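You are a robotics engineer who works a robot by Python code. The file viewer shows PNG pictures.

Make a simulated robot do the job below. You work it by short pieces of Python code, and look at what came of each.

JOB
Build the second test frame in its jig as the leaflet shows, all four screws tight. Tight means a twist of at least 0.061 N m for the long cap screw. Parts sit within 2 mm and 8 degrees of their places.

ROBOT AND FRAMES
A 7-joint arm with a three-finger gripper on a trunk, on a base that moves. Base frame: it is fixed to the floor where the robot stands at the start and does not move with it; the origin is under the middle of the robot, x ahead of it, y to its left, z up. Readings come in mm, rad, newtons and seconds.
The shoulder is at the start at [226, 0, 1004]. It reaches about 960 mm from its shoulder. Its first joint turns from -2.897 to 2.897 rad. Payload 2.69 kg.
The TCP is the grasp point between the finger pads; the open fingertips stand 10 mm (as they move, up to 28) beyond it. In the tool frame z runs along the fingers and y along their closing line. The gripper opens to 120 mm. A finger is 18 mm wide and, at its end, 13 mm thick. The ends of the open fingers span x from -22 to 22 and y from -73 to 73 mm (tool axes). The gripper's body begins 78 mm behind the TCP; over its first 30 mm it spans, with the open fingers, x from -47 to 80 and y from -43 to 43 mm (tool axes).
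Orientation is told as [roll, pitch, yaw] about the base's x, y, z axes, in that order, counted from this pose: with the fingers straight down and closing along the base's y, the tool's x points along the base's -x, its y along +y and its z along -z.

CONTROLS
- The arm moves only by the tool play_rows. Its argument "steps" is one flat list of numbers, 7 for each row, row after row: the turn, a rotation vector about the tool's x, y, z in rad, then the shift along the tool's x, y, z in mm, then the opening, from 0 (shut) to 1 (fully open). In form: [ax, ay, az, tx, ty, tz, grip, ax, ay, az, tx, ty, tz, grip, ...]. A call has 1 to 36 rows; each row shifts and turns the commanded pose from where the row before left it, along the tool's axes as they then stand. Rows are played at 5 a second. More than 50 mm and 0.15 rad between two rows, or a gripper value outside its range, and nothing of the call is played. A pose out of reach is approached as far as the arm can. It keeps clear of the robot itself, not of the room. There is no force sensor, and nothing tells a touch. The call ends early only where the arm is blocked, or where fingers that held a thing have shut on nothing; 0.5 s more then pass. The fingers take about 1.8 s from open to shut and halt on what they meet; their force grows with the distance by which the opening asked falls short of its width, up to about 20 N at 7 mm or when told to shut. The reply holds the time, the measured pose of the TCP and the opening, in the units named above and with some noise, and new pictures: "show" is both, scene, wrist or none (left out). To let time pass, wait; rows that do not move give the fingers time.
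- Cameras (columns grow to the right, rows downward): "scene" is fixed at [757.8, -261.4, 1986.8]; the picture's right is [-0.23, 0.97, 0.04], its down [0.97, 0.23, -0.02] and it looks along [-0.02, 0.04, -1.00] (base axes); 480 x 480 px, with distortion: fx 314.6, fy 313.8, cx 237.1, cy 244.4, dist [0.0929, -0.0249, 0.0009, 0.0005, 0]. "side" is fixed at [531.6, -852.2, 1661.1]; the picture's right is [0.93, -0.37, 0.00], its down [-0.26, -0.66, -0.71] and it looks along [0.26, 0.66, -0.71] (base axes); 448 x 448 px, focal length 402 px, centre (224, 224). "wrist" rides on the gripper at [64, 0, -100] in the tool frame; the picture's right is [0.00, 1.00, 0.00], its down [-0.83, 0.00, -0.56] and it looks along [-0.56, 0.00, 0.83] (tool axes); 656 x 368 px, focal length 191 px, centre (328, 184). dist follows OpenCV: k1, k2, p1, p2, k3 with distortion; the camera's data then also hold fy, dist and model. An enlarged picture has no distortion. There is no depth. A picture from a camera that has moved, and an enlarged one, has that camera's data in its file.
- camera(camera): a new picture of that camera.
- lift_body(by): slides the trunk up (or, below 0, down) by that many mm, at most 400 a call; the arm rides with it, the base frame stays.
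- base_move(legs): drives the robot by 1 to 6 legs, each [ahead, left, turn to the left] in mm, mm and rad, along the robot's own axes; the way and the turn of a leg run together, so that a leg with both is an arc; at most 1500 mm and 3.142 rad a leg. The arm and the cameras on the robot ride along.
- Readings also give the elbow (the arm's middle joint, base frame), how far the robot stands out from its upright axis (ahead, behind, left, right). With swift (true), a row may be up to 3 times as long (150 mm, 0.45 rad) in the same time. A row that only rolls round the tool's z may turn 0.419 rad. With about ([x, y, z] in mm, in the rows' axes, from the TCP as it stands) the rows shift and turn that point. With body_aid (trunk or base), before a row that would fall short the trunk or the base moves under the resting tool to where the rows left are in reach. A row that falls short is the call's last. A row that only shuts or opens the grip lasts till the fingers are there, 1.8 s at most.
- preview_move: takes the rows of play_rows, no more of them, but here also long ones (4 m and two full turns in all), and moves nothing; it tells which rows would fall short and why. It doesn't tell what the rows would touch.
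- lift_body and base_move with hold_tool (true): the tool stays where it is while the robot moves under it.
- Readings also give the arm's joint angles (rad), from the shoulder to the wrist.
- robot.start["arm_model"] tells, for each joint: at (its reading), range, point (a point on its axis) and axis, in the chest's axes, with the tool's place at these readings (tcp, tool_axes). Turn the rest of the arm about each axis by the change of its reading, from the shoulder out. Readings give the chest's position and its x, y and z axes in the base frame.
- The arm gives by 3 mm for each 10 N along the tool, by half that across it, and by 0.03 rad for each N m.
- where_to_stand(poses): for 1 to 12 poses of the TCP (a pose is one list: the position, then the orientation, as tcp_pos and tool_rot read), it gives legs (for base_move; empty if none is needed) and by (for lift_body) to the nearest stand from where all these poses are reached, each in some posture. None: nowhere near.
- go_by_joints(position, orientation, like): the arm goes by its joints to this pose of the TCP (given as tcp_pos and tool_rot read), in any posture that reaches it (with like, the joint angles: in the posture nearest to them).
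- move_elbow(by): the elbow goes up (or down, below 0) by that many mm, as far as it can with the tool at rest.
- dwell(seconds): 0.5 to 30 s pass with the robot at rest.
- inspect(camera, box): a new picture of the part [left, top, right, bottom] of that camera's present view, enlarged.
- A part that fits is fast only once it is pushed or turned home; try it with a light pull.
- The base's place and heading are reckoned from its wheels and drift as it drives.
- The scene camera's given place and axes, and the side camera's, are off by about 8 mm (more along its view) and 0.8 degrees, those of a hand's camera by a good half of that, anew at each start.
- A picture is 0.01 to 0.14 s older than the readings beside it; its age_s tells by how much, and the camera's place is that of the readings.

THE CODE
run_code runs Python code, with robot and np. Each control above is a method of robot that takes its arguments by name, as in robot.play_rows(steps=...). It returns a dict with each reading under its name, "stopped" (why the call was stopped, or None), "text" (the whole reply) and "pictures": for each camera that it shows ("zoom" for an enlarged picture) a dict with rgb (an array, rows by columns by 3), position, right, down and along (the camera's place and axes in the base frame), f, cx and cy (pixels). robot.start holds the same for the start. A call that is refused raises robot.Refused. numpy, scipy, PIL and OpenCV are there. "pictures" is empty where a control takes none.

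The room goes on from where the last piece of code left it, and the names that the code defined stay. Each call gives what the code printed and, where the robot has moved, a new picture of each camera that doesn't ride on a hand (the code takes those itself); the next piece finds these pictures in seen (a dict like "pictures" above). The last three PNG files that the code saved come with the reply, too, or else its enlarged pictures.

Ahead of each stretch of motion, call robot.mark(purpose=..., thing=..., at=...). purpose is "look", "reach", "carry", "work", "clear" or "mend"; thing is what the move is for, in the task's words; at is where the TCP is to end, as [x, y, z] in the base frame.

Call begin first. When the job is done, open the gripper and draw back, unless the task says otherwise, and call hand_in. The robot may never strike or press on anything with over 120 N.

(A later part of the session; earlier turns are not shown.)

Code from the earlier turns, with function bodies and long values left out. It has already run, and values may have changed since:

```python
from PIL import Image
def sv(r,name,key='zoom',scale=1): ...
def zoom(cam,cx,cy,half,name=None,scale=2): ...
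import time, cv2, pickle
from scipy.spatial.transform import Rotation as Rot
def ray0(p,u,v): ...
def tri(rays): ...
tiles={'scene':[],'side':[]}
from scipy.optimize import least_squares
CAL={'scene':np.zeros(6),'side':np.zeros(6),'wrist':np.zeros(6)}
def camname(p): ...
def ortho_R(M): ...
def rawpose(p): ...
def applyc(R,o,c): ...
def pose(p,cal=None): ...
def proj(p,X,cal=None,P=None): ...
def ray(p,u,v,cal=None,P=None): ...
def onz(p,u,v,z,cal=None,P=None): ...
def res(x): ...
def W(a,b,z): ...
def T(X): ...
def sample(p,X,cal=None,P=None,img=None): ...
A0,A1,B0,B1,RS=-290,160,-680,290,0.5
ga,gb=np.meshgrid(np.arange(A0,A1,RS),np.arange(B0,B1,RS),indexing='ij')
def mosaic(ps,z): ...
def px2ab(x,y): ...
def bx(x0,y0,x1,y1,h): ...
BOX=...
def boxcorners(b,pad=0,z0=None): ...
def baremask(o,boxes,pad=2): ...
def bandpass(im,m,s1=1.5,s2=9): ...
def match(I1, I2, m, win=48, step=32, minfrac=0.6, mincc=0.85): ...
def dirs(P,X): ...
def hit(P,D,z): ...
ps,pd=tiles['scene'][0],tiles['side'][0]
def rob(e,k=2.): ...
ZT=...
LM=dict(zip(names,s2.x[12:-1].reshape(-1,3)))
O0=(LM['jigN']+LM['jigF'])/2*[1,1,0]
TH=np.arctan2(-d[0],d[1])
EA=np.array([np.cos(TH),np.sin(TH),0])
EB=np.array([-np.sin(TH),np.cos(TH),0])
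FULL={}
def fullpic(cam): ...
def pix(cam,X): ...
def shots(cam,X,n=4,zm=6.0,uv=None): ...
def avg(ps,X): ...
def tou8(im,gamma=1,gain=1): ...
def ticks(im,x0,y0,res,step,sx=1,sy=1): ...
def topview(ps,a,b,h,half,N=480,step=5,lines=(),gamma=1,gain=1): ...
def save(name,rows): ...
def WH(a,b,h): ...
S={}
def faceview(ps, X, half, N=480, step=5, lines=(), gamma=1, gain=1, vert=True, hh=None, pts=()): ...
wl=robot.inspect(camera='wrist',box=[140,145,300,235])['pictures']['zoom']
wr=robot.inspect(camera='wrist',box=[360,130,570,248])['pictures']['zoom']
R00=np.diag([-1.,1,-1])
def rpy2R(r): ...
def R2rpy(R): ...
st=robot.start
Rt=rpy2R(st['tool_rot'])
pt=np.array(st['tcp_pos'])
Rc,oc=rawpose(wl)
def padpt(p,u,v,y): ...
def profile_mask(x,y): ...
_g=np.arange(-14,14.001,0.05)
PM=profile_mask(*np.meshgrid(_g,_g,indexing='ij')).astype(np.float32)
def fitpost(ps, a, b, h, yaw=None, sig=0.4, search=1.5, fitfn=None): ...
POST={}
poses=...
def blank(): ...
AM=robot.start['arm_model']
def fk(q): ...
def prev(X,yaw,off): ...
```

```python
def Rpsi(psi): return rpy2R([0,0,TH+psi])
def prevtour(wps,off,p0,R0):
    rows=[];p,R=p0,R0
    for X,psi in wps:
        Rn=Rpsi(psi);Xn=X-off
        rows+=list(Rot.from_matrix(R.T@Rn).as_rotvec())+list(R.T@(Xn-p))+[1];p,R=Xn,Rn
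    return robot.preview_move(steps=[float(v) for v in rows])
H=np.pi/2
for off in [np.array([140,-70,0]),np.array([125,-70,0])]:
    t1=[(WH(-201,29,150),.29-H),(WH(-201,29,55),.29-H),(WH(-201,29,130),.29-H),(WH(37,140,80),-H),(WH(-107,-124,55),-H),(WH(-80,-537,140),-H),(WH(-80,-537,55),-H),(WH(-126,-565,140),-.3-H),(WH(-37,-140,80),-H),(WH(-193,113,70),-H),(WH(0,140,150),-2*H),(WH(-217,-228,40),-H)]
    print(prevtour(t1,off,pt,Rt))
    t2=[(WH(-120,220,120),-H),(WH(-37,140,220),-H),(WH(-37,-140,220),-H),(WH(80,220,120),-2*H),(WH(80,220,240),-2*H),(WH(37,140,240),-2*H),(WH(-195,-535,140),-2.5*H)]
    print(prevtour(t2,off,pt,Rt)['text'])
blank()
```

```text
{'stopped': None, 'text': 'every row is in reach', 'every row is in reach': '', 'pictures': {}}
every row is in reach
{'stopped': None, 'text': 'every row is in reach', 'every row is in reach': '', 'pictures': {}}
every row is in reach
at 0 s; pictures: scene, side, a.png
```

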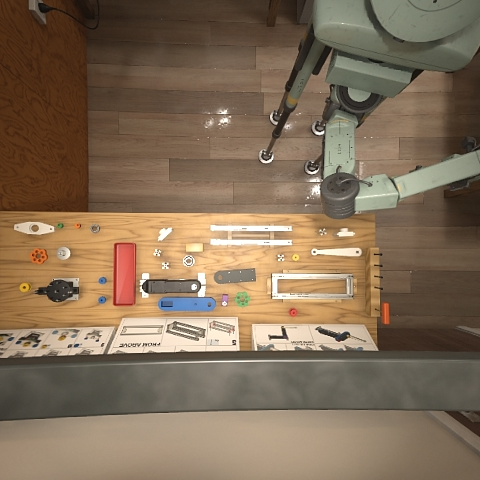

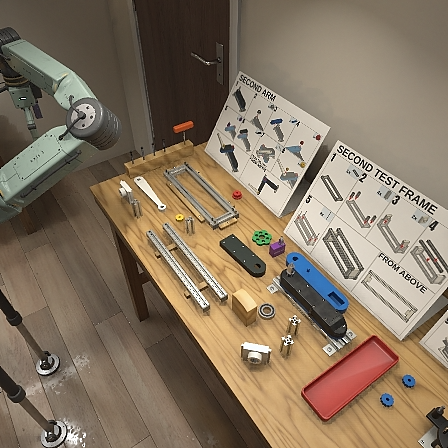

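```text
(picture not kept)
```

```python
def circ(a,b,r,n=40): t=np.linspace(0,2*np.pi,n);return np.c_[a+r*np.cos(t),b+r*np.sin(t)]
def rect(a,b,ha,hb,yaw=0):
    c,s_=np.cos(yaw),np.sin(yaw);q=np.array([[-ha,-hb],[ha,-hb],[ha,hb],[-ha,hb],[-ha,-hb]]);return q@np.array([[c,s_],[-s_,c]])+[a,b]
CN={'nn':(-37.5,-140),'fn':(37.5,-140),'nf':(-37.5,140),'ff':(37.5,140)}
for k,c in CN.items(): S[k]=(shots('scene',WH(*c,20),8),shots('side',WH(*c,20),8))
save('a.png',[[topview(S[k][0],*c,14,12,N=360,lines=[circ(*c,2.5)]) for k,c in CN.items()]]+
 [[topview(S[k][i],*c,30,12,N=360,lines=[rect(c[0],c[1]+s_*7.3,1.7,1.2) for s_ in(-1,1)]) for k,c in CN.items()] for i in (0,1)])
```

```text
at 0 s; pictures: a.png
```

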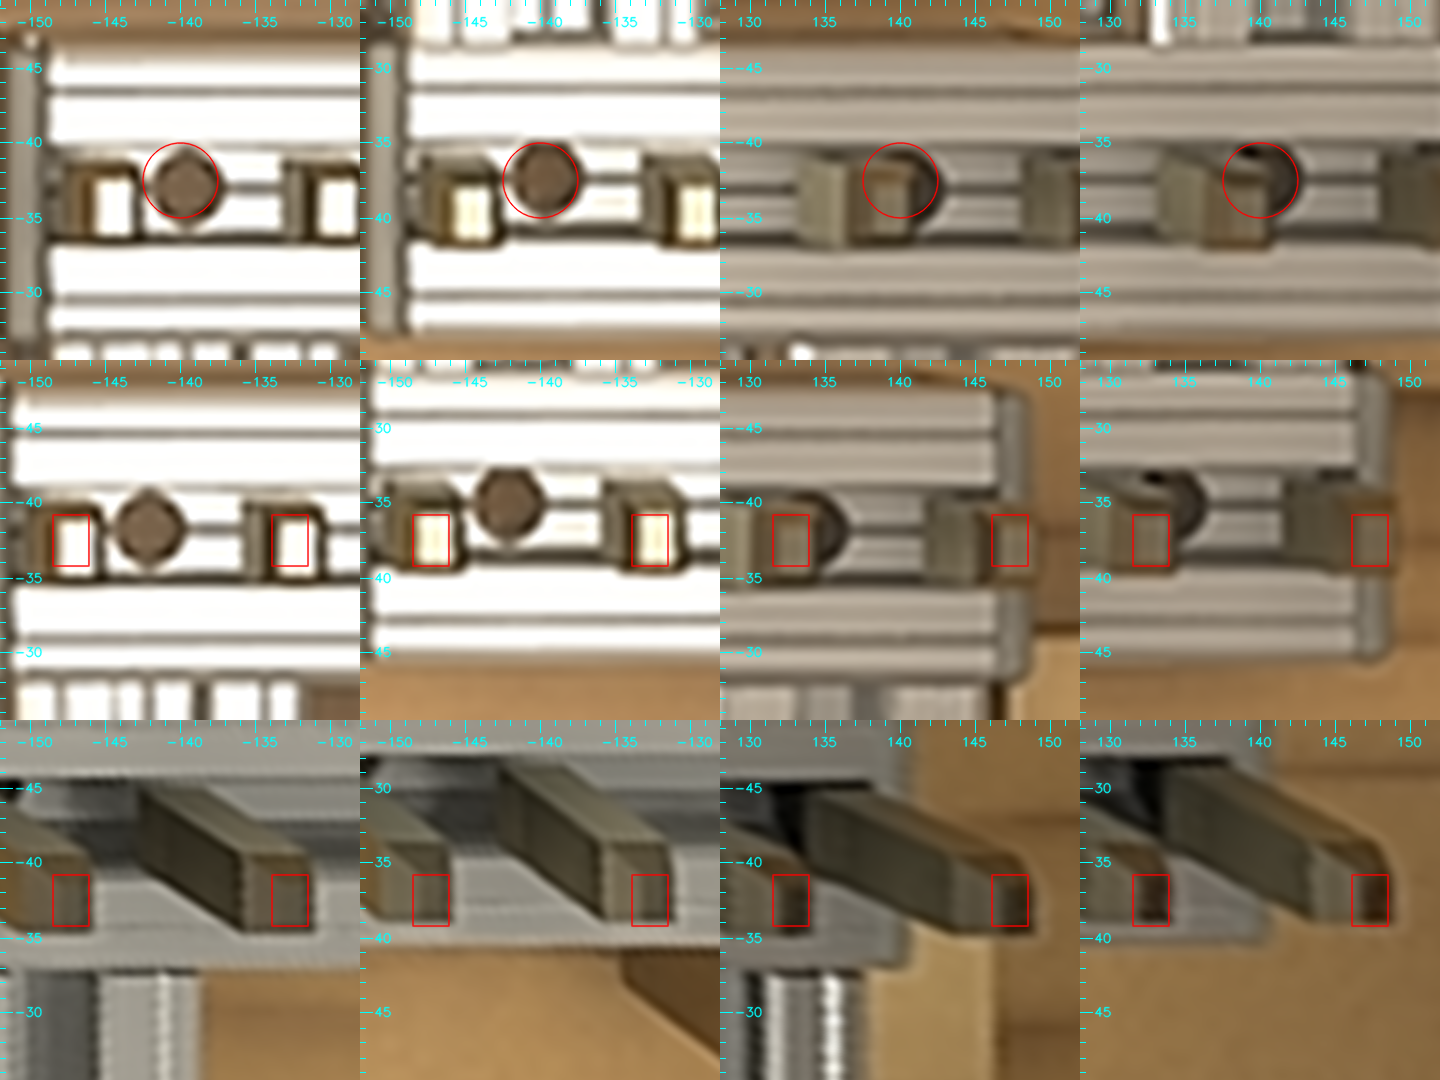

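```python
CN={'nn':(-37.1,-139.7),'fn':(37.4,-139.7),'nf':(-37.1,140.2),'ff':(37.4,140.2)}
pickle.dump((CAL,ZT,O0,TH,POST,LM,CN),open('cal0.pkl','wb'))
robot.mark(purpose='reach',thing='first post',at=[530,240,1020])
r=robot.base_move(legs=[[140,-70,0]]);print(r['text']);LAST=r
p=fullpic('wrist');print({k:v for k,v in p.items() if k!='rgb'})
save('a.png',[p['rgb']])
```

```text
t: 1.7
tcp_pos: [529.2, 242.6, 1018.9]
tool_rot: [0.0, 0.0, 0.005]
grip_width: 120.0
joint angles: [0.112, 2.007, -1.08, 2.059, -0.948, 1.749, -1.025]
elbow: [687.6, -70.0, 1173.3]
trunk travel left (down, up): [-581.0, 33.0]
robot x, y, heading: [143.2, -67.6, 0.004]
stands out: [625.0, 306.0, 391.0, 306.0]
chest position: [266.4, -68.5, 1003.3]
chest axes: [[1.0, 0.0044, -0.0002], [-0.0044, 1.0, 0.0001], [0.0002, -0.0001, 1.0]]
{'position': array([ 463.4,  241.4, 1120.4]), 'right': array([-0.01 ,  1.   ,  0.001]), 'down': array([0.831, 0.008, 0.556]), 'along': array([ 0.555,  0.006, -0.832]), 'f': 191.2, 'cx': 328.0, 'cy': 184.0, 'age_s': 0.051, 'cam': 'wrist'}
at 2 s; pictures: scene, side, a.png
```

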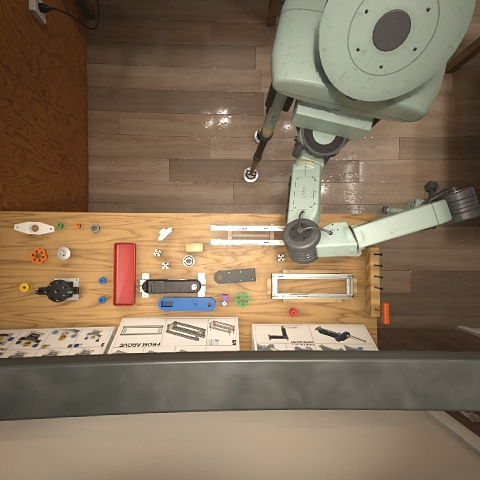

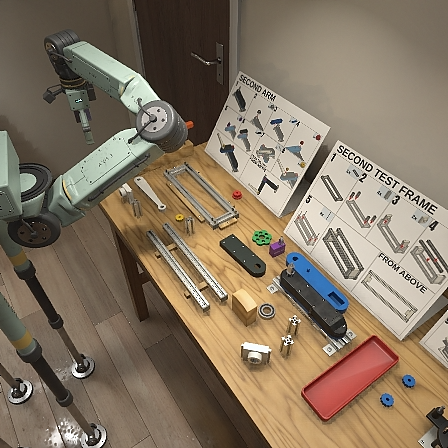

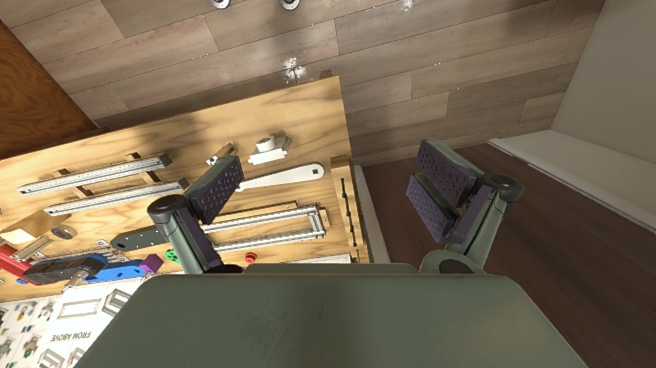

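```python
M1,m1=mosaic(tiles['scene'],ZT)
REFm=m1&baremask(pose(ps)[1],BOX.values(),pad=2.5);REFI=M1
def woodmask(im):
    hsv=cv2.cvtColor(np.clip(im,0,255).astype(np.float32)/255,cv2.COLOR_RGB2HSV)
    return (hsv[...,0]>18)&(hsv[...,0]<50)&(hsv[...,1]>0.25)&(hsv[...,2]>0.12)&(hsv[...,2]<0.995)
def wtiles():
    out=[]
    for cy in (62,180):
        for cx in (115,328,541):
            p=robot.inspect(camera='wrist',box=[cx-110,cy-61.7,cx+110,cy+61.7])['pictures']['zoom'];p['cam']='wrist';out.append(p)
    p=robot.inspect(camera='wrist',box=[218,160,438,283.4])['pictures']['zoom'];p['cam']='wrist';out.append(p)
    return out
GX=W(ga,gb,np.full(ga.shape,ZT))
def tileortho(p,P,bm,maxd=330):
    R,o=P
    near=(np.hypot(GX[...,0]-o[0],GX[...,1]-o[1])<min(maxd,2.2*(o[2]-ZT)))&bm
    ii,jj=np.where(near[::4,::4]);sl=(slice(ii.min()*4,ii.max()*4+4),slice(jj.min()*4,jj.max()*4+4))
    im,m=sample(p,GX[sl],P=P,img=cv2.GaussianBlur(p['rgb'].astype(np.float32),(0,0),0.7))
    m=m&near[sl];m&=cv2.erode((woodmask(im)|~m).astype(np.uint8),np.ones((7,7),np.uint8))>0
    return sl,im,m
def locwrist(tl=None,P=None,coarse=True,extra=(),verbose=True,its=2):
    tl=tl or wtiles();P=P or pose(tl[0],CAL)
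    bm=REFm&baremask(P[1],list(BOX.values())+list(extra),pad=3)
    if coarse:
        num=0;n=40
        for p in tl:
            sl,im,m=tileortho(p,P,bm)
            if m.sum()<2000: continue
            F2=bandpass(im,m).clip(-.04,.04);F1=np.pad(bandpass(REFI[sl],REFm[sl]).clip(-.04,.04),n)
            num=num+cv2.matchTemplate(F1.astype(np.float32),F2.astype(np.float32),cv2.TM_CCORR)
        i,j=np.unravel_index(np.argmax(num),num.shape);P=(P[0],P[1]+(i-n)*RS*EA+(j-n)*RS*EB)
    for it in range(its):
        bm=REFm&baremask(P[1],list(BOX.values())+list(extra),pad=3)
        cs,ds,Ls=[],[],[]
        for p in tl:
            sl,im,m=tileortho(p,P,bm)
            if m.sum()<2000: continue
            c,d,Lw=match(REFI[sl],im,m,step=24,minfrac=.5);cs.append(c+[A0+sl[0].start*RS,B0+sl[1].start*RS]);ds.append(d);Ls.append(Lw)
        c,d,Lw=np.vstack(cs),np.vstack(ds),np.vstack(Ls)
        D=dirs(P,W(c[:,0]+d[:,0],c[:,1]+d[:,1],np.full(len(c),ZT)))
        def f(x): return np.einsum('nij,nj->ni',Lw,T(hit(applyc(*P,x),D,ZT))[:,:2]-c).ravel()
        o=least_squares(f,np.zeros(6),x_scale=[.005]*3+[1]*3,loss='soft_l1',f_scale=2)
        o=least_squares(f,o.x,x_scale=[.005]*3+[1]*3,loss='cauchy',f_scale=1.2);P=applyc(*P,o.x)
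    sd=np.sqrt(np.diag(np.linalg.inv(o.jac.T@o.jac)))
    if verbose: print('loc n',len(c),'med',round(float(np.median(np.abs(o.fun))),2),'sd',np.round(sd*[1e3,1e3,1e3,1,1,1],2),'last',np.round(np.abs(o.x[3:]).max(),2))
    for p in tl: p['pose']=P
    return P,tl
t0=time.time();P,tl=locwrist(its=3);print(time.time()-t0)
Rr,orr=rawpose(tl[0]);print(P[1]-orr,Rot.from_matrix(Rr.T@P[0]).as_rotvec())
LOG=[dict(r={k:v for k,v in LAST.items() if k!='pictures'},P=P,raw=(Rr,orr))]
FULL['wrist']['pose']=P
def wshots(X,n=1,zm=6.):
    o=shots('wrist',X,n,zm)
    for p in o: p['pose']=FULL['wrist']['pose']
    return o
c=CN['ff']
save('a.png',[[topview(wshots(WH(*c,30)),*c,30,16,lines=[rect(c[0],c[1]+s_*7.3,1.7,1.2) for s_ in(-1,1)]),topview(wshots(WH(-201,29,57)),-201,29,57.2,16,lines=[rect(*POST['post4'][:2],10,10,POST['post4'][2])]),topview(wshots(LM['scr1']),*T(LM['scr1'])[:2],93.2,8,lines=[circ(*T(LM['scr1'])[:2],4)],gamma=.5)]])
```

```text
loc n 158 med 0.46 sd [0.4  0.38 0.1  0.15 0.16 0.08] last 0.12
5.585358381271362
[0.555 0.809 8.694] [-0.001  0.008  0.   ]
at 2 s; pictures: a.png
```

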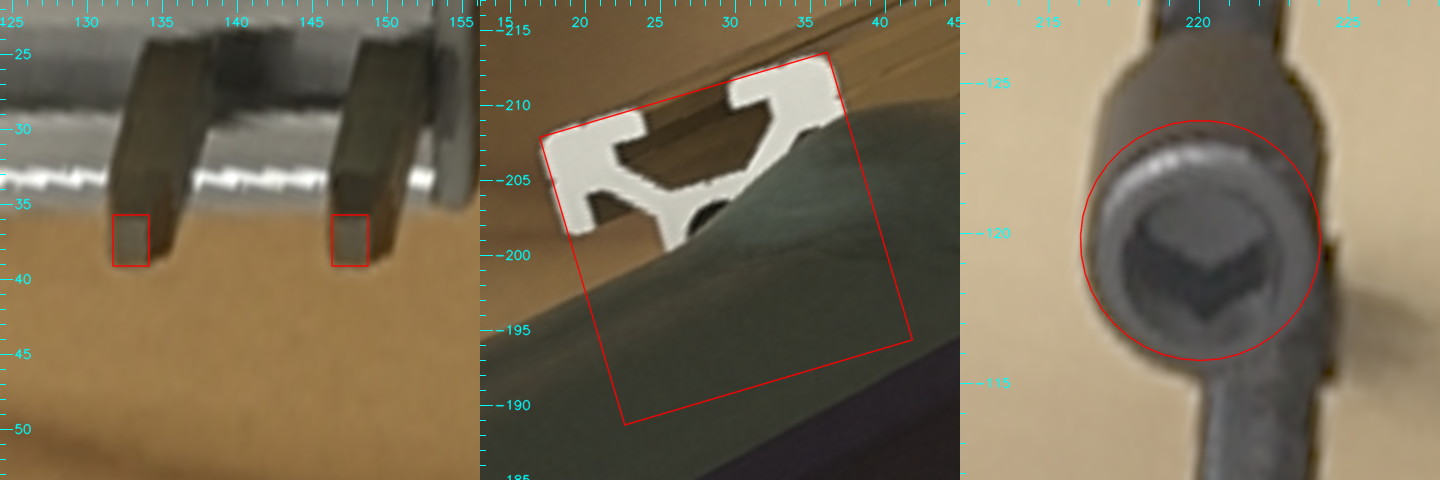

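```python
from scipy.ndimage import gaussian_filter1d
CR=rpy2R([0,0,0.005]);CP=P[1]-CR@np.array([64,0,-98.]);CG=1.0
CPraw=CP.copy()   # pure sum of the commands
def Rpsi(psi,ta=0,tb=0): return Rot.from_rotvec(EA*ta+EB*tb).as_matrix()@rpy2R([0,0,TH+psi])
def psiof(R):
    y=R[:,1];return np.arctan2(-(y@EA),y@EB)
def rows_from(path):
    rows=[];p,R=CP,CR
    for (pn,Rn,g) in path:
        rows.append(list(Rot.from_matrix(R.T@Rn).as_rotvec())+list(R.T@(pn-p))+[g]);p,R=pn,Rn
    return np.array(rows)
def plan(wps,v=40,w=0.13,blend=15,ease=True,gfrac=1.0):
    # wps: (pos, R or None, grip or None); a flowing path through them, corners rounded
    Ps=[CP];Rs=[CR];Gs=[CG]
    for q in wps:
        Ps.append(np.array(q[0],float));Rs.append(Rs[-1] if len(q)<2 or q[1] is None else q[1]);Gs.append(Gs[-1] if len(q)<3 or q[2] is None else q[2])
    rv=[np.zeros(3)]
    for i in range(1,len(Rs)): rv.append(Rot.from_matrix(Rs[i]@Rs[i-1].T).as_rotvec())
    dur=np.array([max(np.linalg.norm(Ps[i]-Ps[i-1])/v,np.linalg.norm(rv[i])/w,1e-3) for i in range(1,len(Ps))]);tk=np.r_[0,np.cumsum(dur)]
    ts=np.linspace(0,tk[-1],2001);PP=np.stack([np.interp(ts,tk,np.array(Ps)[:,k]) for k in range(3)],1)
    if len(Ps)>2 and blend>0:
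        sg=min(blend/v/tk[-1]*2000,480);ext=np.vstack([2*PP[0]-PP[:0:-1],PP,2*PP[-1]-PP[-2::-1]]);PP=gaussian_filter1d(ext,sg,axis=0)[2000:4001]
    n=int(np.ceil(tk[-1]+(1.2 if ease and tk[-1]>1 else 0)));sp=np.ones(n)
    if ease and n>2: sp[0]=.5;sp[-1]=.3
    out=[]
    for t in np.cumsum(sp)/sp.sum()*tk[-1]:
        i=min(np.searchsorted(tk,t-1e-9),len(tk)-1);i=max(i,1);u=(t-tk[i-1])/dur[i-1]
        out.append((np.array([np.interp(t,ts,PP[:,k]) for k in range(3)]),Rot.from_rotvec(rv[i]*u).as_matrix()@Rs[i-1],Gs[i]))
    return out
def play(path,check=True,quiet=False):
    global CP,CR,CG,CPraw,LAST
    while path:
        part,path=path[:36],path[36:]
        st=[float(x) for x in rows_from(part).ravel()]
        if check:
            t=robot.preview_move(steps=st)['text']
            if 'every row' not in t: raise RuntimeError(t)
        r=robot.play_rows(steps=st);LAST=r
        CPraw=CPraw+part[-1][0]-CP;CP,CR,CG=part[-1]
        if r['stopped']: print('STOPPED',r['text']);raise RuntimeError('stopped')
    if not quiet: print('t',r['t'],'tcp',T(np.array(r['tcp_pos']))-[0,0,ZT],'cmd',T(CP)-[0,0,ZT],'rot',r['tool_rot'],'w',r['grip_width'],'q',r['joint angles'],'chest z',r['chest position'][2])
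    return r
def go(wps,**k): return play(plan(wps,**k))
def grip(g,n=1): return play([(CP,CR,g)]*n,check=False)
def mark(purpose,thing,X): robot.mark(purpose=purpose,thing=thing,at=[round(float(x),1) for x in X])
LOG[0].update(CPraw=CPraw.copy(),CR=CR.copy())
a,b,y=POST['post4'][:3]
mark('reach','first post',WH(a,b,55))
r=go([(WH(a,b,125),Rpsi(y-H),0.375)]);print(r['text'])
def look(coarse=True,**k):
    fullpic('wrist');P,tl=locwrist(coarse=coarse,**k);FULL['wrist']['pose']=P
    LOG.append(dict(r={k:v for k,v in LAST.items() if k!='pictures'},P=P,raw=rawpose(tl[0]),CPraw=CPraw.copy(),CR=CR.copy()));return P
P=look(its=3)
Rr,orr=LOG[-1]['raw'];print(P[1]-orr,Rot.from_matrix(Rr.T@P[0]).as_rotvec())
for l in LOG: print(l['CR'].T@(l['P'][1]-l['CPraw']),np.round(Rot.from_matrix(l['CR'].T@l['P'][0]).as_euler('zyx'),4).tolist())
save('a.png',[cv2.resize(FULL['wrist']['rgb'],None,fx=1.5,fy=1.5,interpolation=cv2.INTER_CUBIC)])
```

```text
t 4.2 tcp [-199.923   28.745  113.428] cmd [-201.121   29.369  125.   ] rot [-0.002, 0.0, -1.049] w 44.7 q [0.824, 1.874, -1.155, 2.44, -1.059, 1.59, -0.401] chest z 1003.3
t: 4.2
tcp_pos: [609.9, 67.5, 913.7]
tool_rot: [-0.002, 0.0, -1.049]
grip_width: 44.7
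joint angles: [0.824, 1.874, -1.155, 2.44, -1.059, 1.59, -0.401]
elbow: [622.9, -295.2, 1124.3]
joints allow a turn about the tool's z of: [3.491, -2.793]
trunk travel left (down, up): [-581.0, 33.0]
robot x, y, heading: [143.7, -67.8, 0.004]
stands out: [556.0, 306.0, 306.0, 306.0]
chest position: [266.8, -68.7, 1003.3]
chest axes: [[1.0, 0.0045, 0.0], [-0.0045, 1.0, 0.0], [0.0, 0.0, 1.0]]
loc n 153 med 0.55 sd [0.34 0.23 0.18 0.06 0.1  0.05] last 0.06
[-1.512  2.965  9.306] [-0.     0.006 -0.002]
[ 64.  -0. -98.] [1.5595, -0.5896, -0.0137]
[ 65.073   0.682 -97.834] [1.5571, -0.587, -0.0111]
at 4 s; pictures: scene, side, a.png
```

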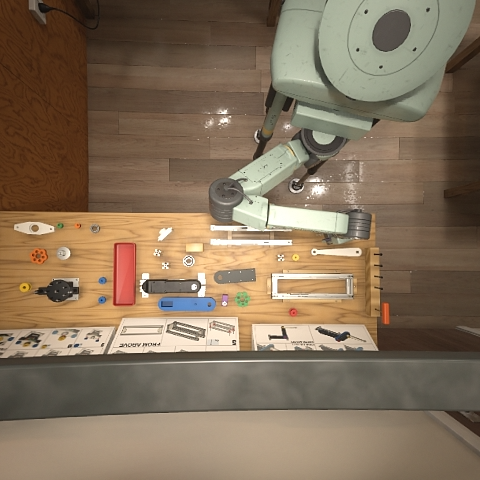

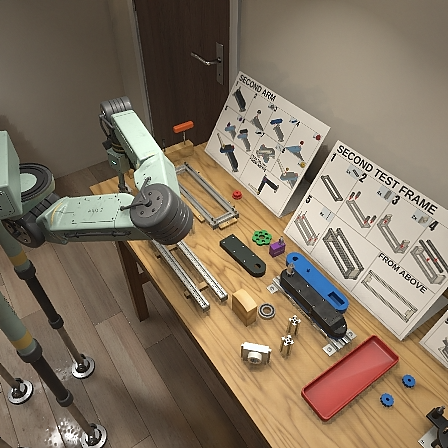

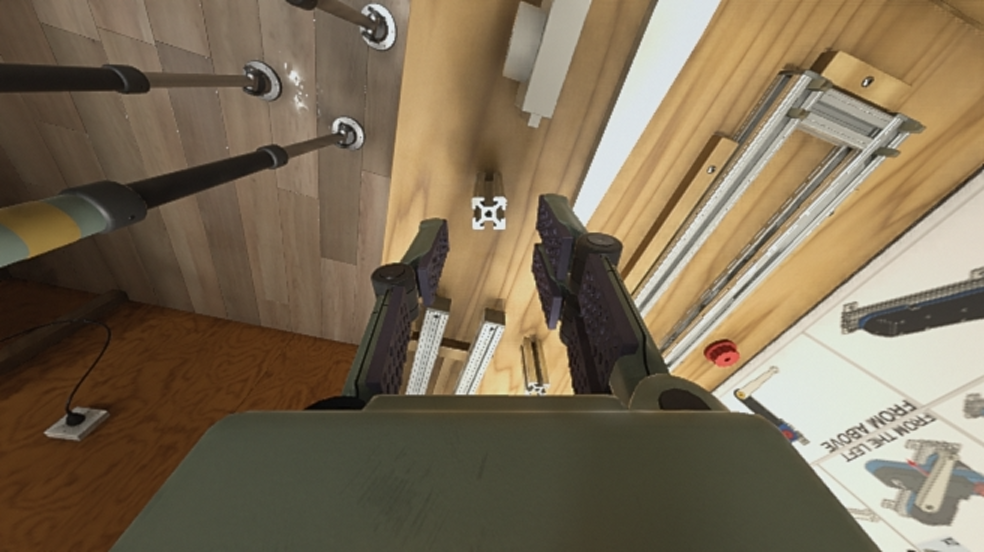

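```python
f1=shots('wrist',None,1,zm=5,uv=np.array([290,175]))[0];f2=shots('wrist',None,1,zm=3.6,uv=np.array([365,175]))[0]
im1=cv2.resize(tou8(f1['rgb'][:,178:478].astype(float),.6),None,fx=2.5,fy=2.5,interpolation=cv2.INTER_CUBIC)
im2=cv2.resize(tou8(f2['rgb'][:,228:428].astype(float),.6),None,fx=2.5,fy=2.5,interpolation=cv2.INTER_CUBIC)
save('a.png',[[im1,im2]])
```

```text
at 4 s; pictures: a.png
```

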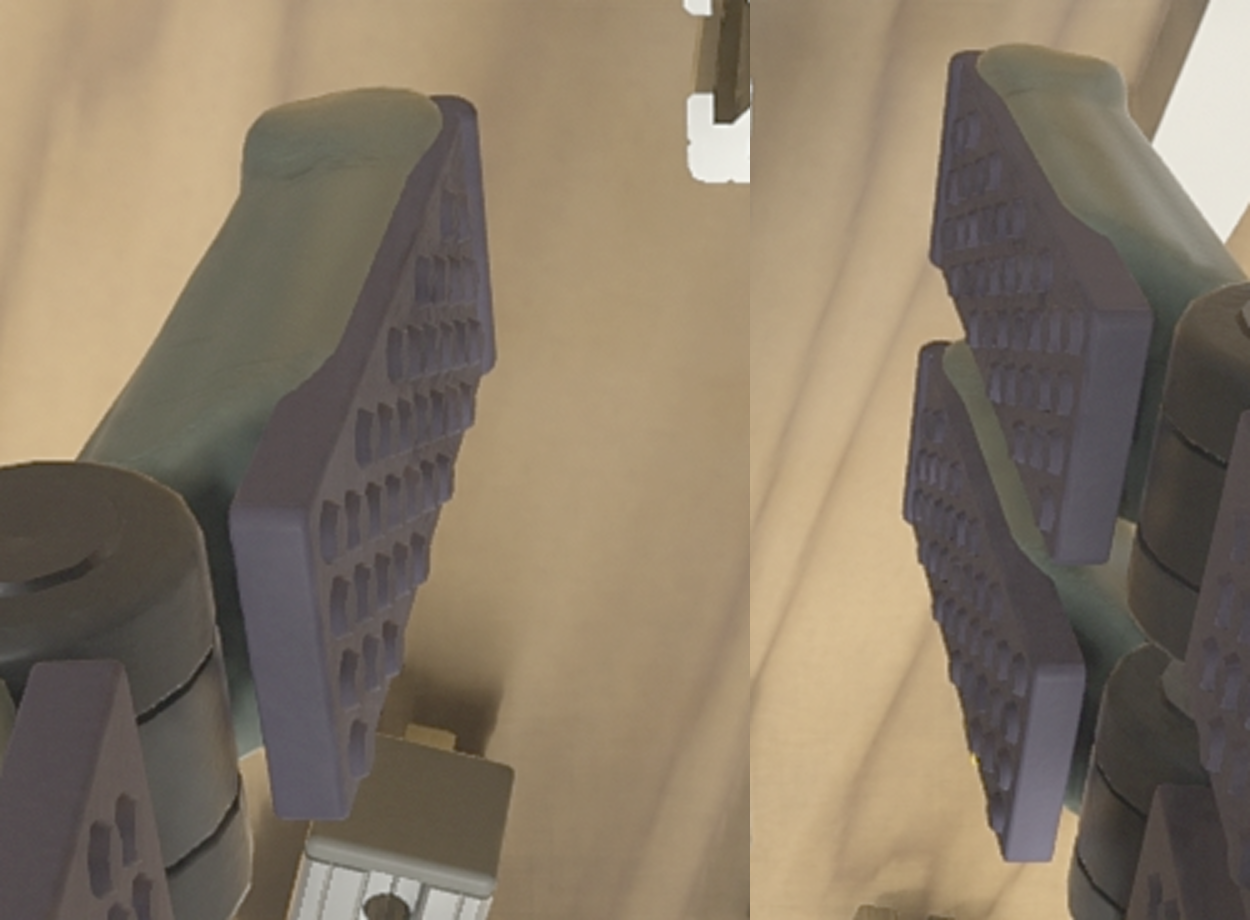

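```python
obs=[]
for (u,v),(fx,sx,tip) in zip([(474,98),(496,370),(308,512),(349,820)],[(0,1,1),(0,-1,1),(0,1,0),(0,-1,0)]): obs.append((f1,u/2.5+178,v/2.5,-1,fx,sx,tip,0))
K=[(1,1,1),(1,-1,1),(1,1,0),(1,-1,0),(-1,1,1),(-1,-1,1),(-1,1,0),(-1,-1,0)]
for (u,v),(fx,sx,tip) in zip([(951,52),(930,264),(1093,312),(1056,563),(920,343),(903,520),(1034,666),(1005,862)],K): obs.append((f2,(u-750)/2.5+228,v/2.5,1,fx,sx,tip,0))
for (u,v),(fx,sx,tip) in zip([(404,44),(429,139),(238,220),(286,329)],[(0,1,1),(0,-1,1),(0,1,0),(0,-1,0)]): obs.append((wl,u,v,-1,fx,sx,tip,1))
for (u,v),(fx,sx,tip) in zip([(194,29),(171,107),(338,146),(300,242),(163,136),(143,202),(272,282),(241,352)],K): obs.append((wr,u,v,1,fx,sx,tip,1))
R0=Rot.from_euler('zyx',[1.558,-0.588,-0.012]).as_matrix()
def fh(x,wr_=0.004):
    R=Rot.from_rotvec(x[:3]).as_matrix()@R0;o=x[3:6];hw,xo,e1,e2,Lp,zt=x[6:12];out=[]
    for p,u,v,sy,fx,sx,tip,op in obs:
        w=120 if op else 44.9;z=(10 if op else zt)-(0 if tip else Lp)
        X=np.array([fx*xo+sx*hw,sy*(w/2+(e1 if tip else e2)),z])
        out+=list((proj(p,X,P=(R,o))-[u,v])/(1.5 if op else 1))
    return np.r_[out,x[:3]/wr_,e1/.5]
for wr_ in (0.002,0.05):
    o=least_squares(fh,np.r_[0,0,0,64,0,-100,9,13,0,.6,48,26],args=(wr_,));print(np.round(o.x[:3],4),o.x[3:],np.sqrt((o.fun**2).mean()),np.sqrt(np.diag(np.linalg.inv(o.jac.T@o.jac))))
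# from the turn of the hand
A_=(LOG[1]['CR']-LOG[0]['CR'])[:2,:2];print(np.linalg.solve(A_,((LOG[1]['P'][1]-LOG[1]['CPraw'])-(LOG[0]['P'][1]-LOG[0]['CPraw']))[:2]))
blank()
```

```text
[-0.001  0.    -0.   ] [  65.262   -1.333 -107.226    8.913   12.966    0.016    1.716   45.788   27.914] 1.1044508791508627 [0.001 0.002 0.001 0.227 0.192 0.382 0.051 0.072 0.114 0.102 0.246 0.179]
[-0.001  0.001 -0.001] [  65.197   -1.433 -107.328    8.912   12.966    0.033    1.716   45.85    27.933] 1.10170880812582 [0.002 0.004 0.001 0.34  0.27  0.576 0.051 0.072 0.134 0.102 0.359 0.195]
[65.12  -0.578]
at 4 s; pictures: a.png
```

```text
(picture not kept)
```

```python
RHE=Rot.from_rotvec([-0.0007,0.0002,-0.0002]).as_matrix()@R0;THE=np.array([65.2,-1.3,-107.2])
def toolpose(P=None):
    P=P or LOG[-1]['P'];R=P[0]@RHE.T;return R,P[1]-R@THE
def TT(X): return T(X)-[0,0,ZT]
def sync(verbose=True):
    global CP
    R,p=toolpose();e=Rot.from_matrix(R@CR.T).as_rotvec()
    if verbose: print('tool at',TT(p),'off cmd',TT(p)-TT(CP),'off raw',TT(p)-TT(CPraw),'rot err(a,b,z) mrad',np.round(np.array([e@EA,e@EB,e[2]])*1e3,1))
    CP=p.copy();return R,p
sync()
a,b,y=POST['post4'][:3]
go([(WH(a,b,51),)],v=30)
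look(P=(CR@RHE,CP+CR@THE));sync()
save('a.png',[cv2.resize(FULL['wrist']['rgb'],None,fx=1.5,fy=1.5,interpolation=cv2.INTER_CUBIC)])
print(fitpost(wshots(WH(a,b,57),1,3),a,b,57.2,y,sig=.2))
```

```text
tool at [-199.391   29.838  115.58 ] off cmd [ 1.73   0.469 -9.42 ] off raw [ 1.73   0.469 -9.42 ] rot err(a,b,z) mrad [0.2 2.2 0.5]
t 5.3 tcp [-202.643   28.975   48.928] cmd [-201.121   29.369   51.   ] rot [-0.005, 0.0, -1.047] w 44.7 q [0.803, 1.826, -1.347, 2.519, -1.241, 1.492, -0.358] chest z 1003.3
loc n 66 med 0.27 sd [0.69 0.97 0.38 0.21 0.18 0.1 ] last 0.11
tool at [-201.902   31.358   50.673] off cmd [-0.781  1.988 -0.327] off raw [ 0.95   2.457 -9.747] rot err(a,b,z) mrad [-2.   1.1  3.3]
[-202.449   29.982    0.311    0.06 ]
at 5 s; pictures: scene, side, a.png
```

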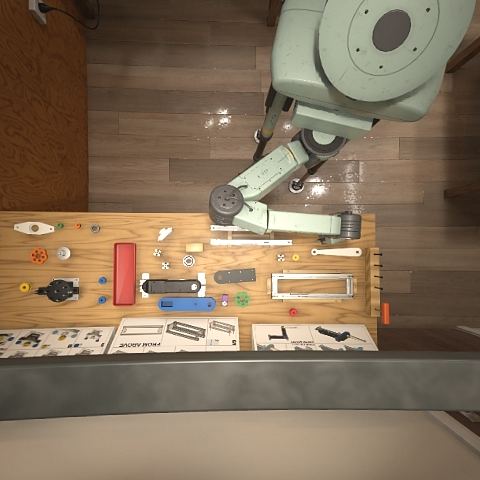

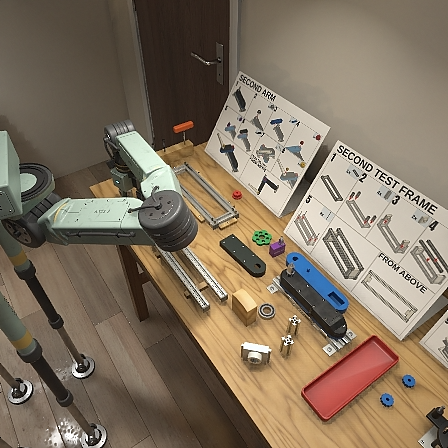

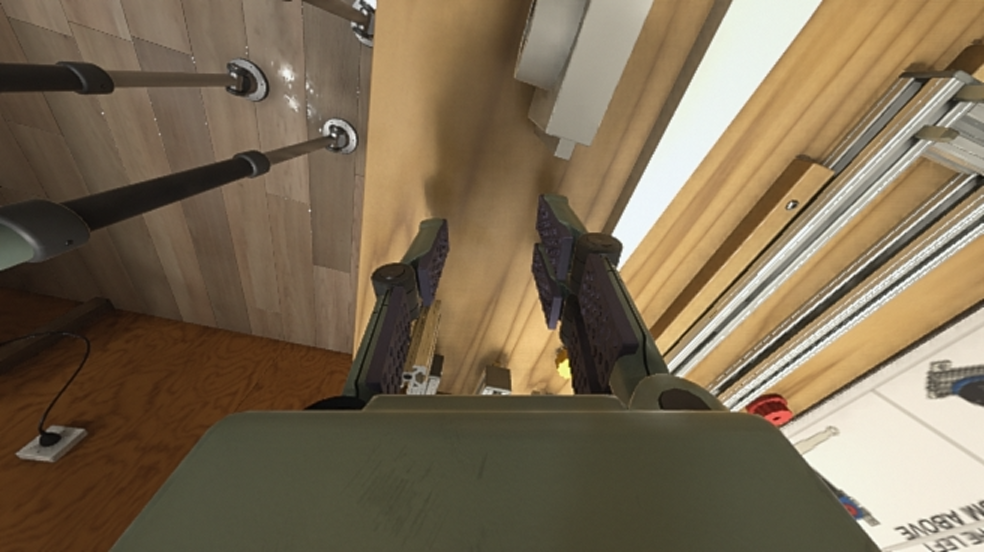

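```python
print(LAST['text'])
w1=shots('wrist',None,1,zm=3.5,uv=np.array([300,230]))[0];w1['pose']=FULL['wrist']['pose']
z1=zoom('scene',305,235,40);z2=zoom('side',150,215,45)
save('a.png',[[cv2.resize(w1['rgb'],None,fx=1.5,fy=1.5,interpolation=cv2.INTER_CUBIC)],[z1['rgb'][:448],z2['rgb']]])
```

```text
t: 5.3
tcp_pos: [607.2, 67.1, 849.2]
tool_rot: [-0.005, 0.0, -1.047]
grip_width: 44.7
joint angles: [0.803, 1.826, -1.347, 2.519, -1.241, 1.492, -0.358]
elbow: [635.8, -293.2, 1102.2]
joints allow a turn about the tool's z of: [3.491, -2.793]
trunk travel left (down, up): [-581.0, 33.0]
robot x, y, heading: [143.7, -67.8, 0.004]
stands out: [564.0, 306.0, 306.0, 306.0]
chest position: [266.8, -68.8, 1003.3]
chest axes: [[1.0, 0.0045, 0.0], [-0.0045, 1.0, 0.0], [0.0, 0.0, 1.0]]
at 5 s; pictures: a.png
```

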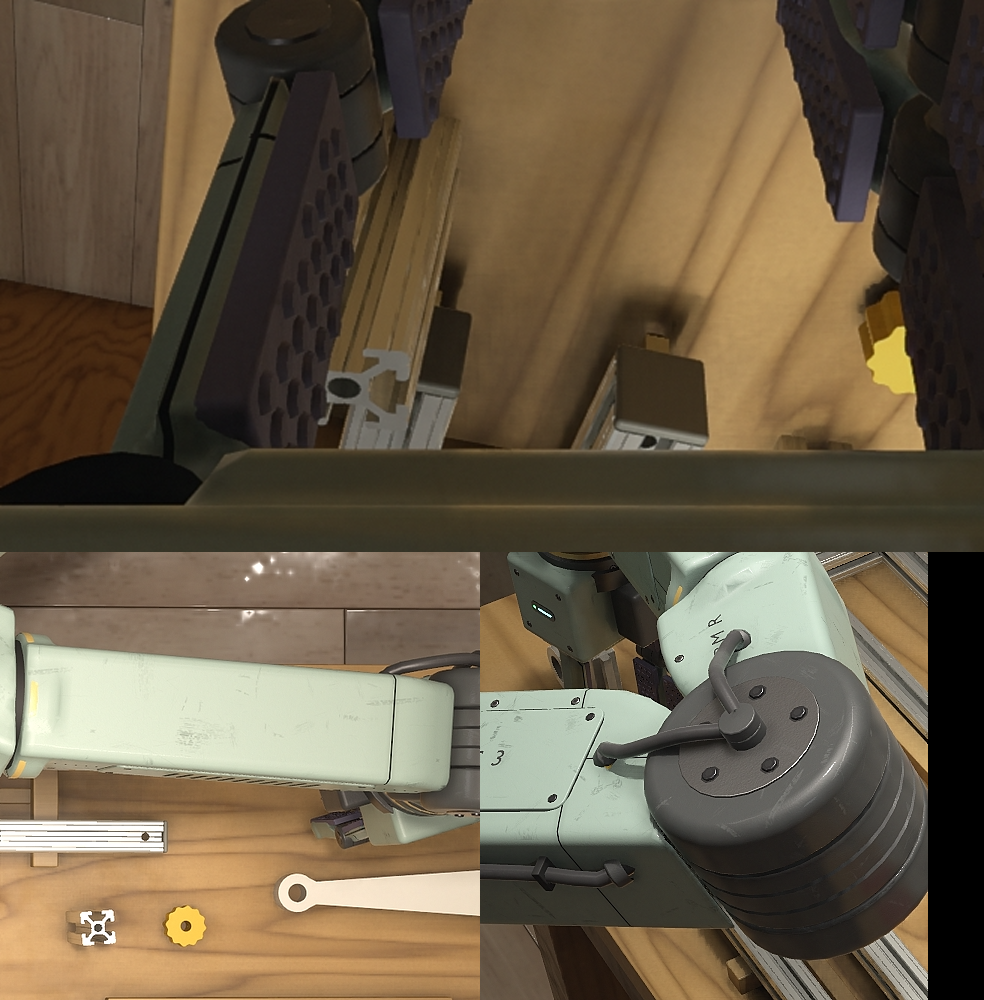

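```python
X=onz(w1,343/1.5,387/1.5,ZT+57.2);q=TT(X);print(q)
print(TT(onz(w1,458/1.5,120/1.5,ZT)))
ws=wshots(X,2,4);f=fitpost(ws,q[0],q[1],57.2,sig=.2);print(f)
def box3(a,b,ha,hb,yaw,h0,h1):
    r=rect(a,b,ha,hb,yaw);L=[WH(r[:,0],r[:,1],np.full(5,h)) for h in(h0,h1)]
    return L+[np.array([L[0][i],L[1][i]]) for i in range(4)]
def over(p,lines,scale=1.5,gamma=1):
    im=tou8(cv2.resize(p['rgb'],None,fx=scale,fy=scale,interpolation=cv2.INTER_CUBIC).astype(float),gamma)
    for L in lines:
        col=(255,0,0)
        if isinstance(L,tuple): L,col=L
        cv2.polylines(im,[((proj(p,L)*scale-.5)*16).astype(np.int32)],False,col,1,cv2.LINE_AA,4)
    return im
Ls=box3(*f[:2],10,10,f[2],0,57.2)+[(l,(0,255,0)) for l in box3(*POST['post4'][:2],10,10,POST['post4'][2],0,57.2)]
z2=shots('side',WH(-205,10,50),1,10)[0]
save('a.png',[[over(w1,Ls,gamma=.7)],[topview(ws,q[0],q[1],57.2,20,N=560),over(z2,Ls,1.25,.6)]])
print(rows_from(plan([(CP-[0,0,64],)],v=30)))
```

```text
[-226.     -47.831   57.2  ]
[-218.276  -37.232    0.   ]
[-225.721  -48.037    0.174    0.576]
[[ 0.     0.     0.     0.     0.    11.429  0.375]
 [ 0.     0.     0.     0.     0.    22.857  0.375]
 [ 0.     0.     0.     0.     0.    22.857  0.375]
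 [ 0.     0.     0.     0.     0.     6.857  0.375]]
at 5 s; pictures: a.png
```

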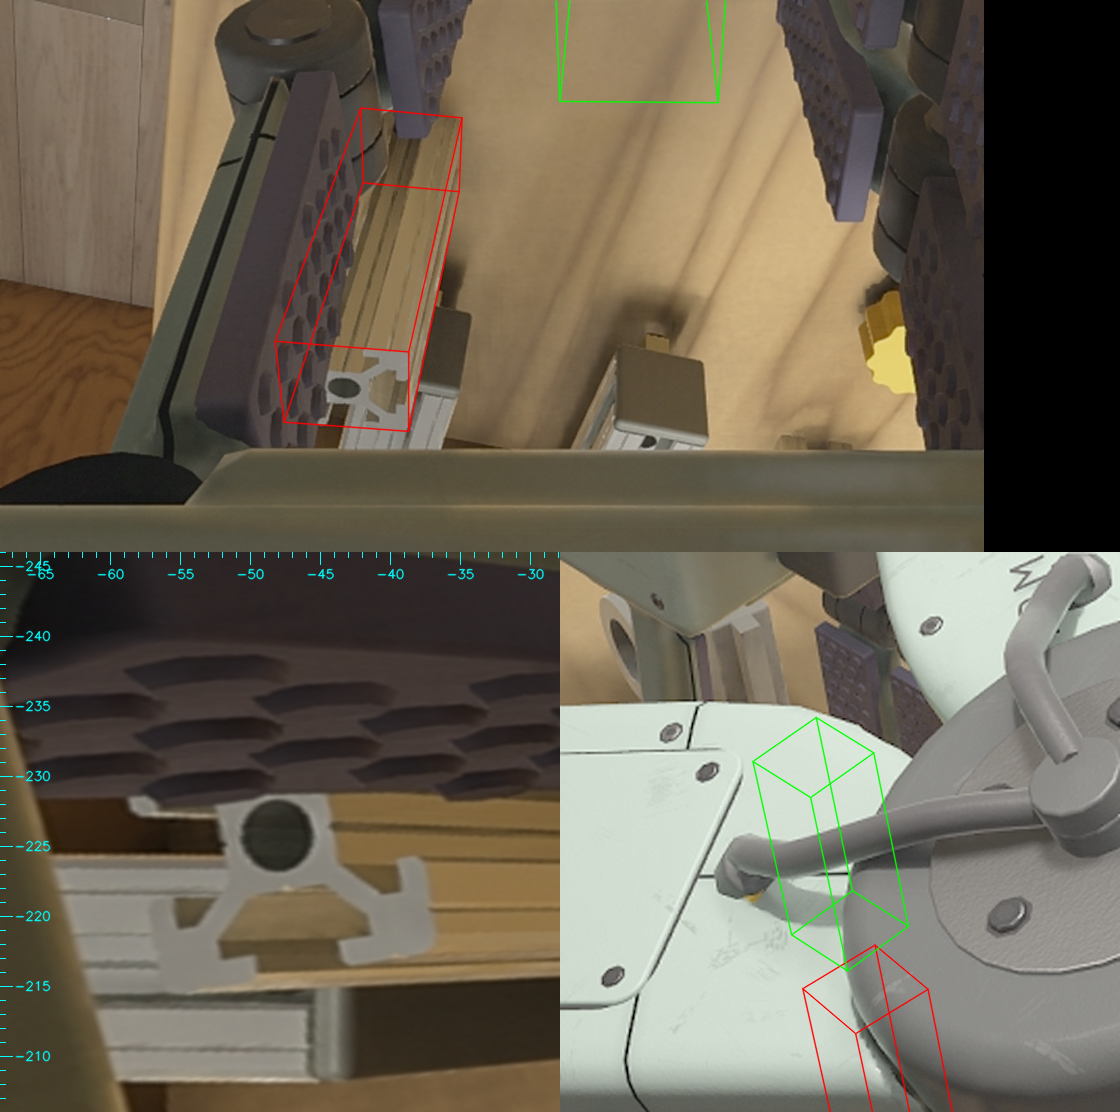

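```python
POST['post4']=np.array([-225.8,-48.0,0.174,1]);BOX['post4']=(-239,-213,-61,-35,58)
a,b,y=POST['post4'][:3]
mark('mend','first post',WH(a,b,51))
r=robot.lift_body(by=-70,hold_tool=True);LAST=r;print(r['text'])
def look2(**k):
    look(P=(CR@RHE,CP+CR@THE),**k);return sync()
look2()
ws=wshots(WH(a,b,57),2,4);f=fitpost(ws,a,b,57.2,y,sig=.2);print(f)
Rn=Rpsi(y-H);tgt=WH(a,b,51)
path=plan([(tgt+Rn@[52,0,0],Rn),(tgt,)],v=20,blend=8)
print(robot.preview_move(steps=[float(x) for x in rows_from(path).ravel()])['text'])
print(np.array([p[1].T@(tgt-p[0]) for p in path]))
save('a.png',[over(FULL['wrist'],box3(*f[:2],10,10,f[2],0,57.2))])
```

```text
t: 7.1
tcp_pos: [607.7, 67.3, 849.6]
tool_rot: [-0.001, 0.003, -1.048]
grip_width: 44.7
joint angles: [0.827, 1.89, -1.136, 2.435, -1.037, 1.592, -0.405]
elbow: [619.9, -293.6, 1058.3]
trunk travel left (down, up): [-511.0, 103.0]
robot x, y, heading: [143.7, -67.8, 0.004]
stands out: [554.0, 306.0, 306.0, 306.0]
chest position: [268.8, -69.5, 931.3]
chest axes: [[1.0, 0.0045, 0.0], [-0.0045, 1.0, 0.0], [0.0, 0.0, 1.0]]
loc n 89 med 0.41 sd [0.67 1.01 0.37 0.21 0.16 0.12] last 0.06
tool at [-201.254   30.546   51.431] off cmd [ 0.647 -0.812  0.758] off raw [ 1.597  1.646 -8.989] rot err(a,b,z) mrad [ 1.2 -1.8  3.7]
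[-225.701  -47.993    0.171    0.57 ]
every row is in reach
[[-65.457 -34.978   0.333]
 [-58.049 -13.985   0.136]
 [-45.154  -0.848   0.01 ]
 [-25.803  -0.001   0.   ]
 [ -5.955   0.     -0.   ]
 [  0.     -0.     -0.   ]]
at 7 s; pictures: scene, side, a.png
```

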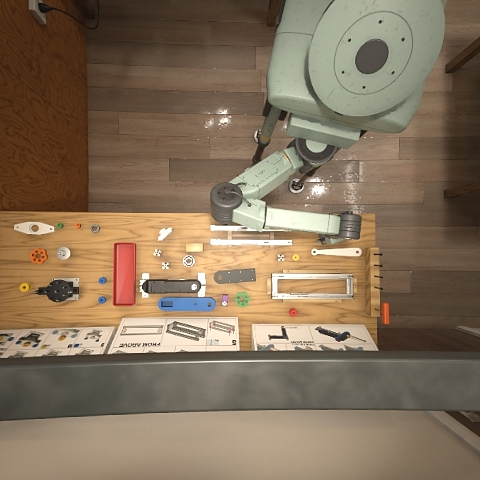

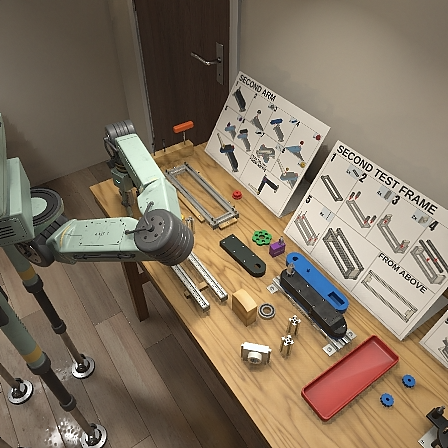

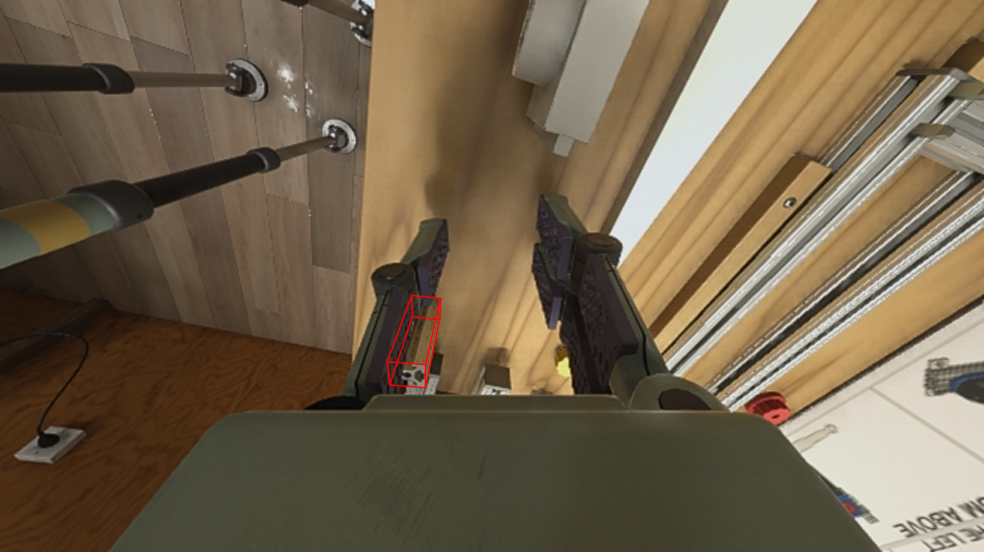

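```python
play(plan([(tgt+Rn@[55,0,0],Rn),(tgt,)],v=16,blend=8))
look2()
ws=wshots(WH(a,b,57),2,3);f=fitpost(ws,a,b,57.2,y,sig=.2);print(f)
R,p=toolpose();print('post top in tool',R.T@(WH(f[0],f[1],57.2)-p), f[2]-H-psiof(R))
save('a.png',[over(FULL['wrist'],box3(*f[:2],10,10,f[2],0,57.2))])
```

```text
t 9.0 tcp [-226.815  -49.164   48.028] cmd [-225.8  -48.    51. ] rot [0.006, 0.004, -1.163] w 44.7 q [1.121, 1.775, -1.04, 2.532, -1.018, 1.684, -0.471] chest z 931.3
loc n 74 med 0.37 sd [0.52 0.34 0.33 0.07 0.12 0.05] last 0.04
tool at [-226.732  -47.194   50.215] off cmd [-0.932  0.806 -0.785] off raw [ 0.665  2.451 -9.774] rot err(a,b,z) mrad [ 2.1 -3.2  0.7]
[-225.736  -48.354    0.165    0.922]
post top in tool [-1.305  0.804 -6.984] -0.009537846260567306
at 9 s; pictures: scene, side, a.png
```

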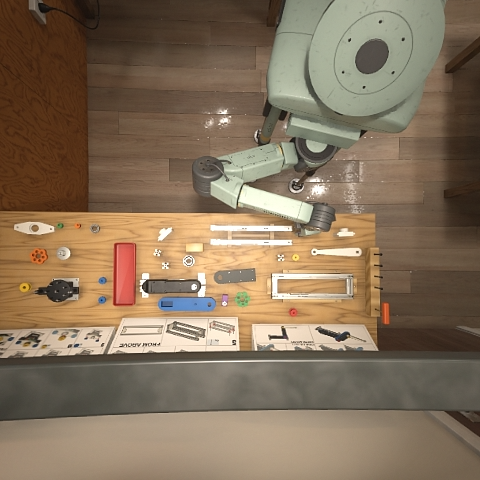

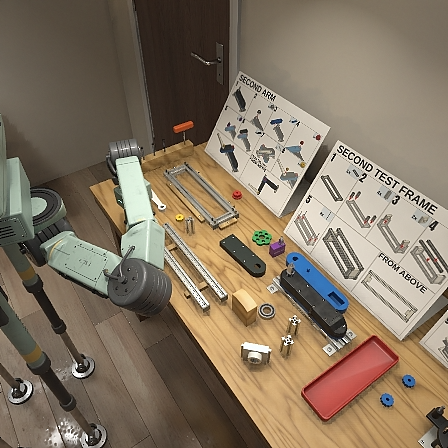

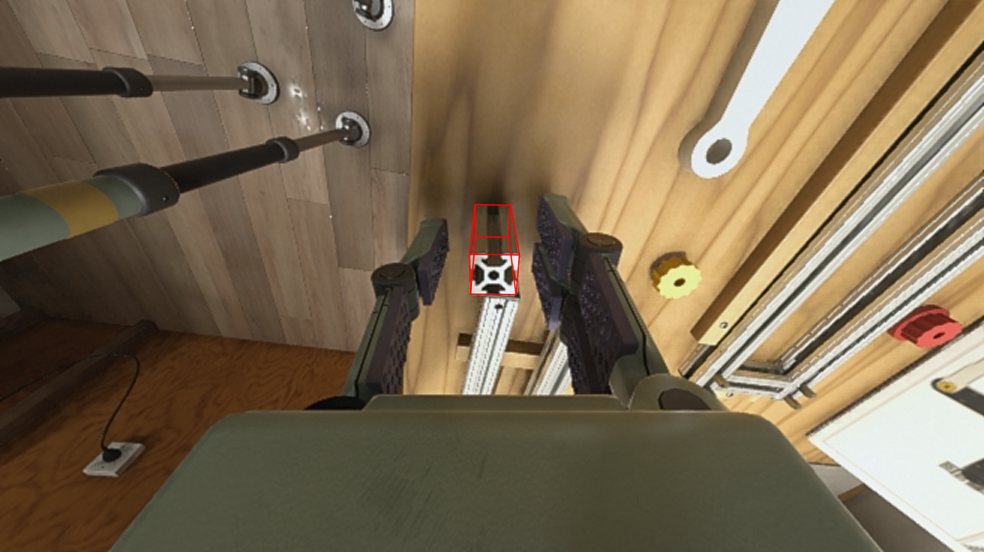

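```python
mark('reach','first post',CP)
grip(0)
look2(coarse=False)
ws=wshots(WH(a,b,40),2,3.5);f=fitpost(ws,a,b,57.2,y,sig=.2);print(f)
R,p=toolpose();print('post top in tool',R.T@(WH(f[0],f[1],57.2)-p), f[2]-H-psiof(R))
save('a.png',[over(ws[0],box3(*f[:2],10,10,f[2],0,57.2),gamma=.7)])
```

```text
t 10.0 tcp [-226.884  -49.456   48.028] cmd [-226.732  -47.194   50.215] rot [0.004, 0.002, -1.162] w 20.2 q [1.121, 1.775, -1.04, 2.534, -1.018, 1.684, -0.471] chest z 931.3
loc n 73 med 0.42 sd [0.57 0.47 0.42 0.08 0.14 0.08] last 0.04
tool at [-226.807  -47.624   50.201] off cmd [-0.075 -0.43  -0.014] off raw [ 0.59   2.022 -9.788] rot err(a,b,z) mrad [ 1.8 -3.3  1.8]
[-226.52   -48.664    0.173    0.919]
post top in tool [-1.066  0.125 -7.   ] -0.002701248383910615
at 10 s; pictures: scene, side, a.png
```

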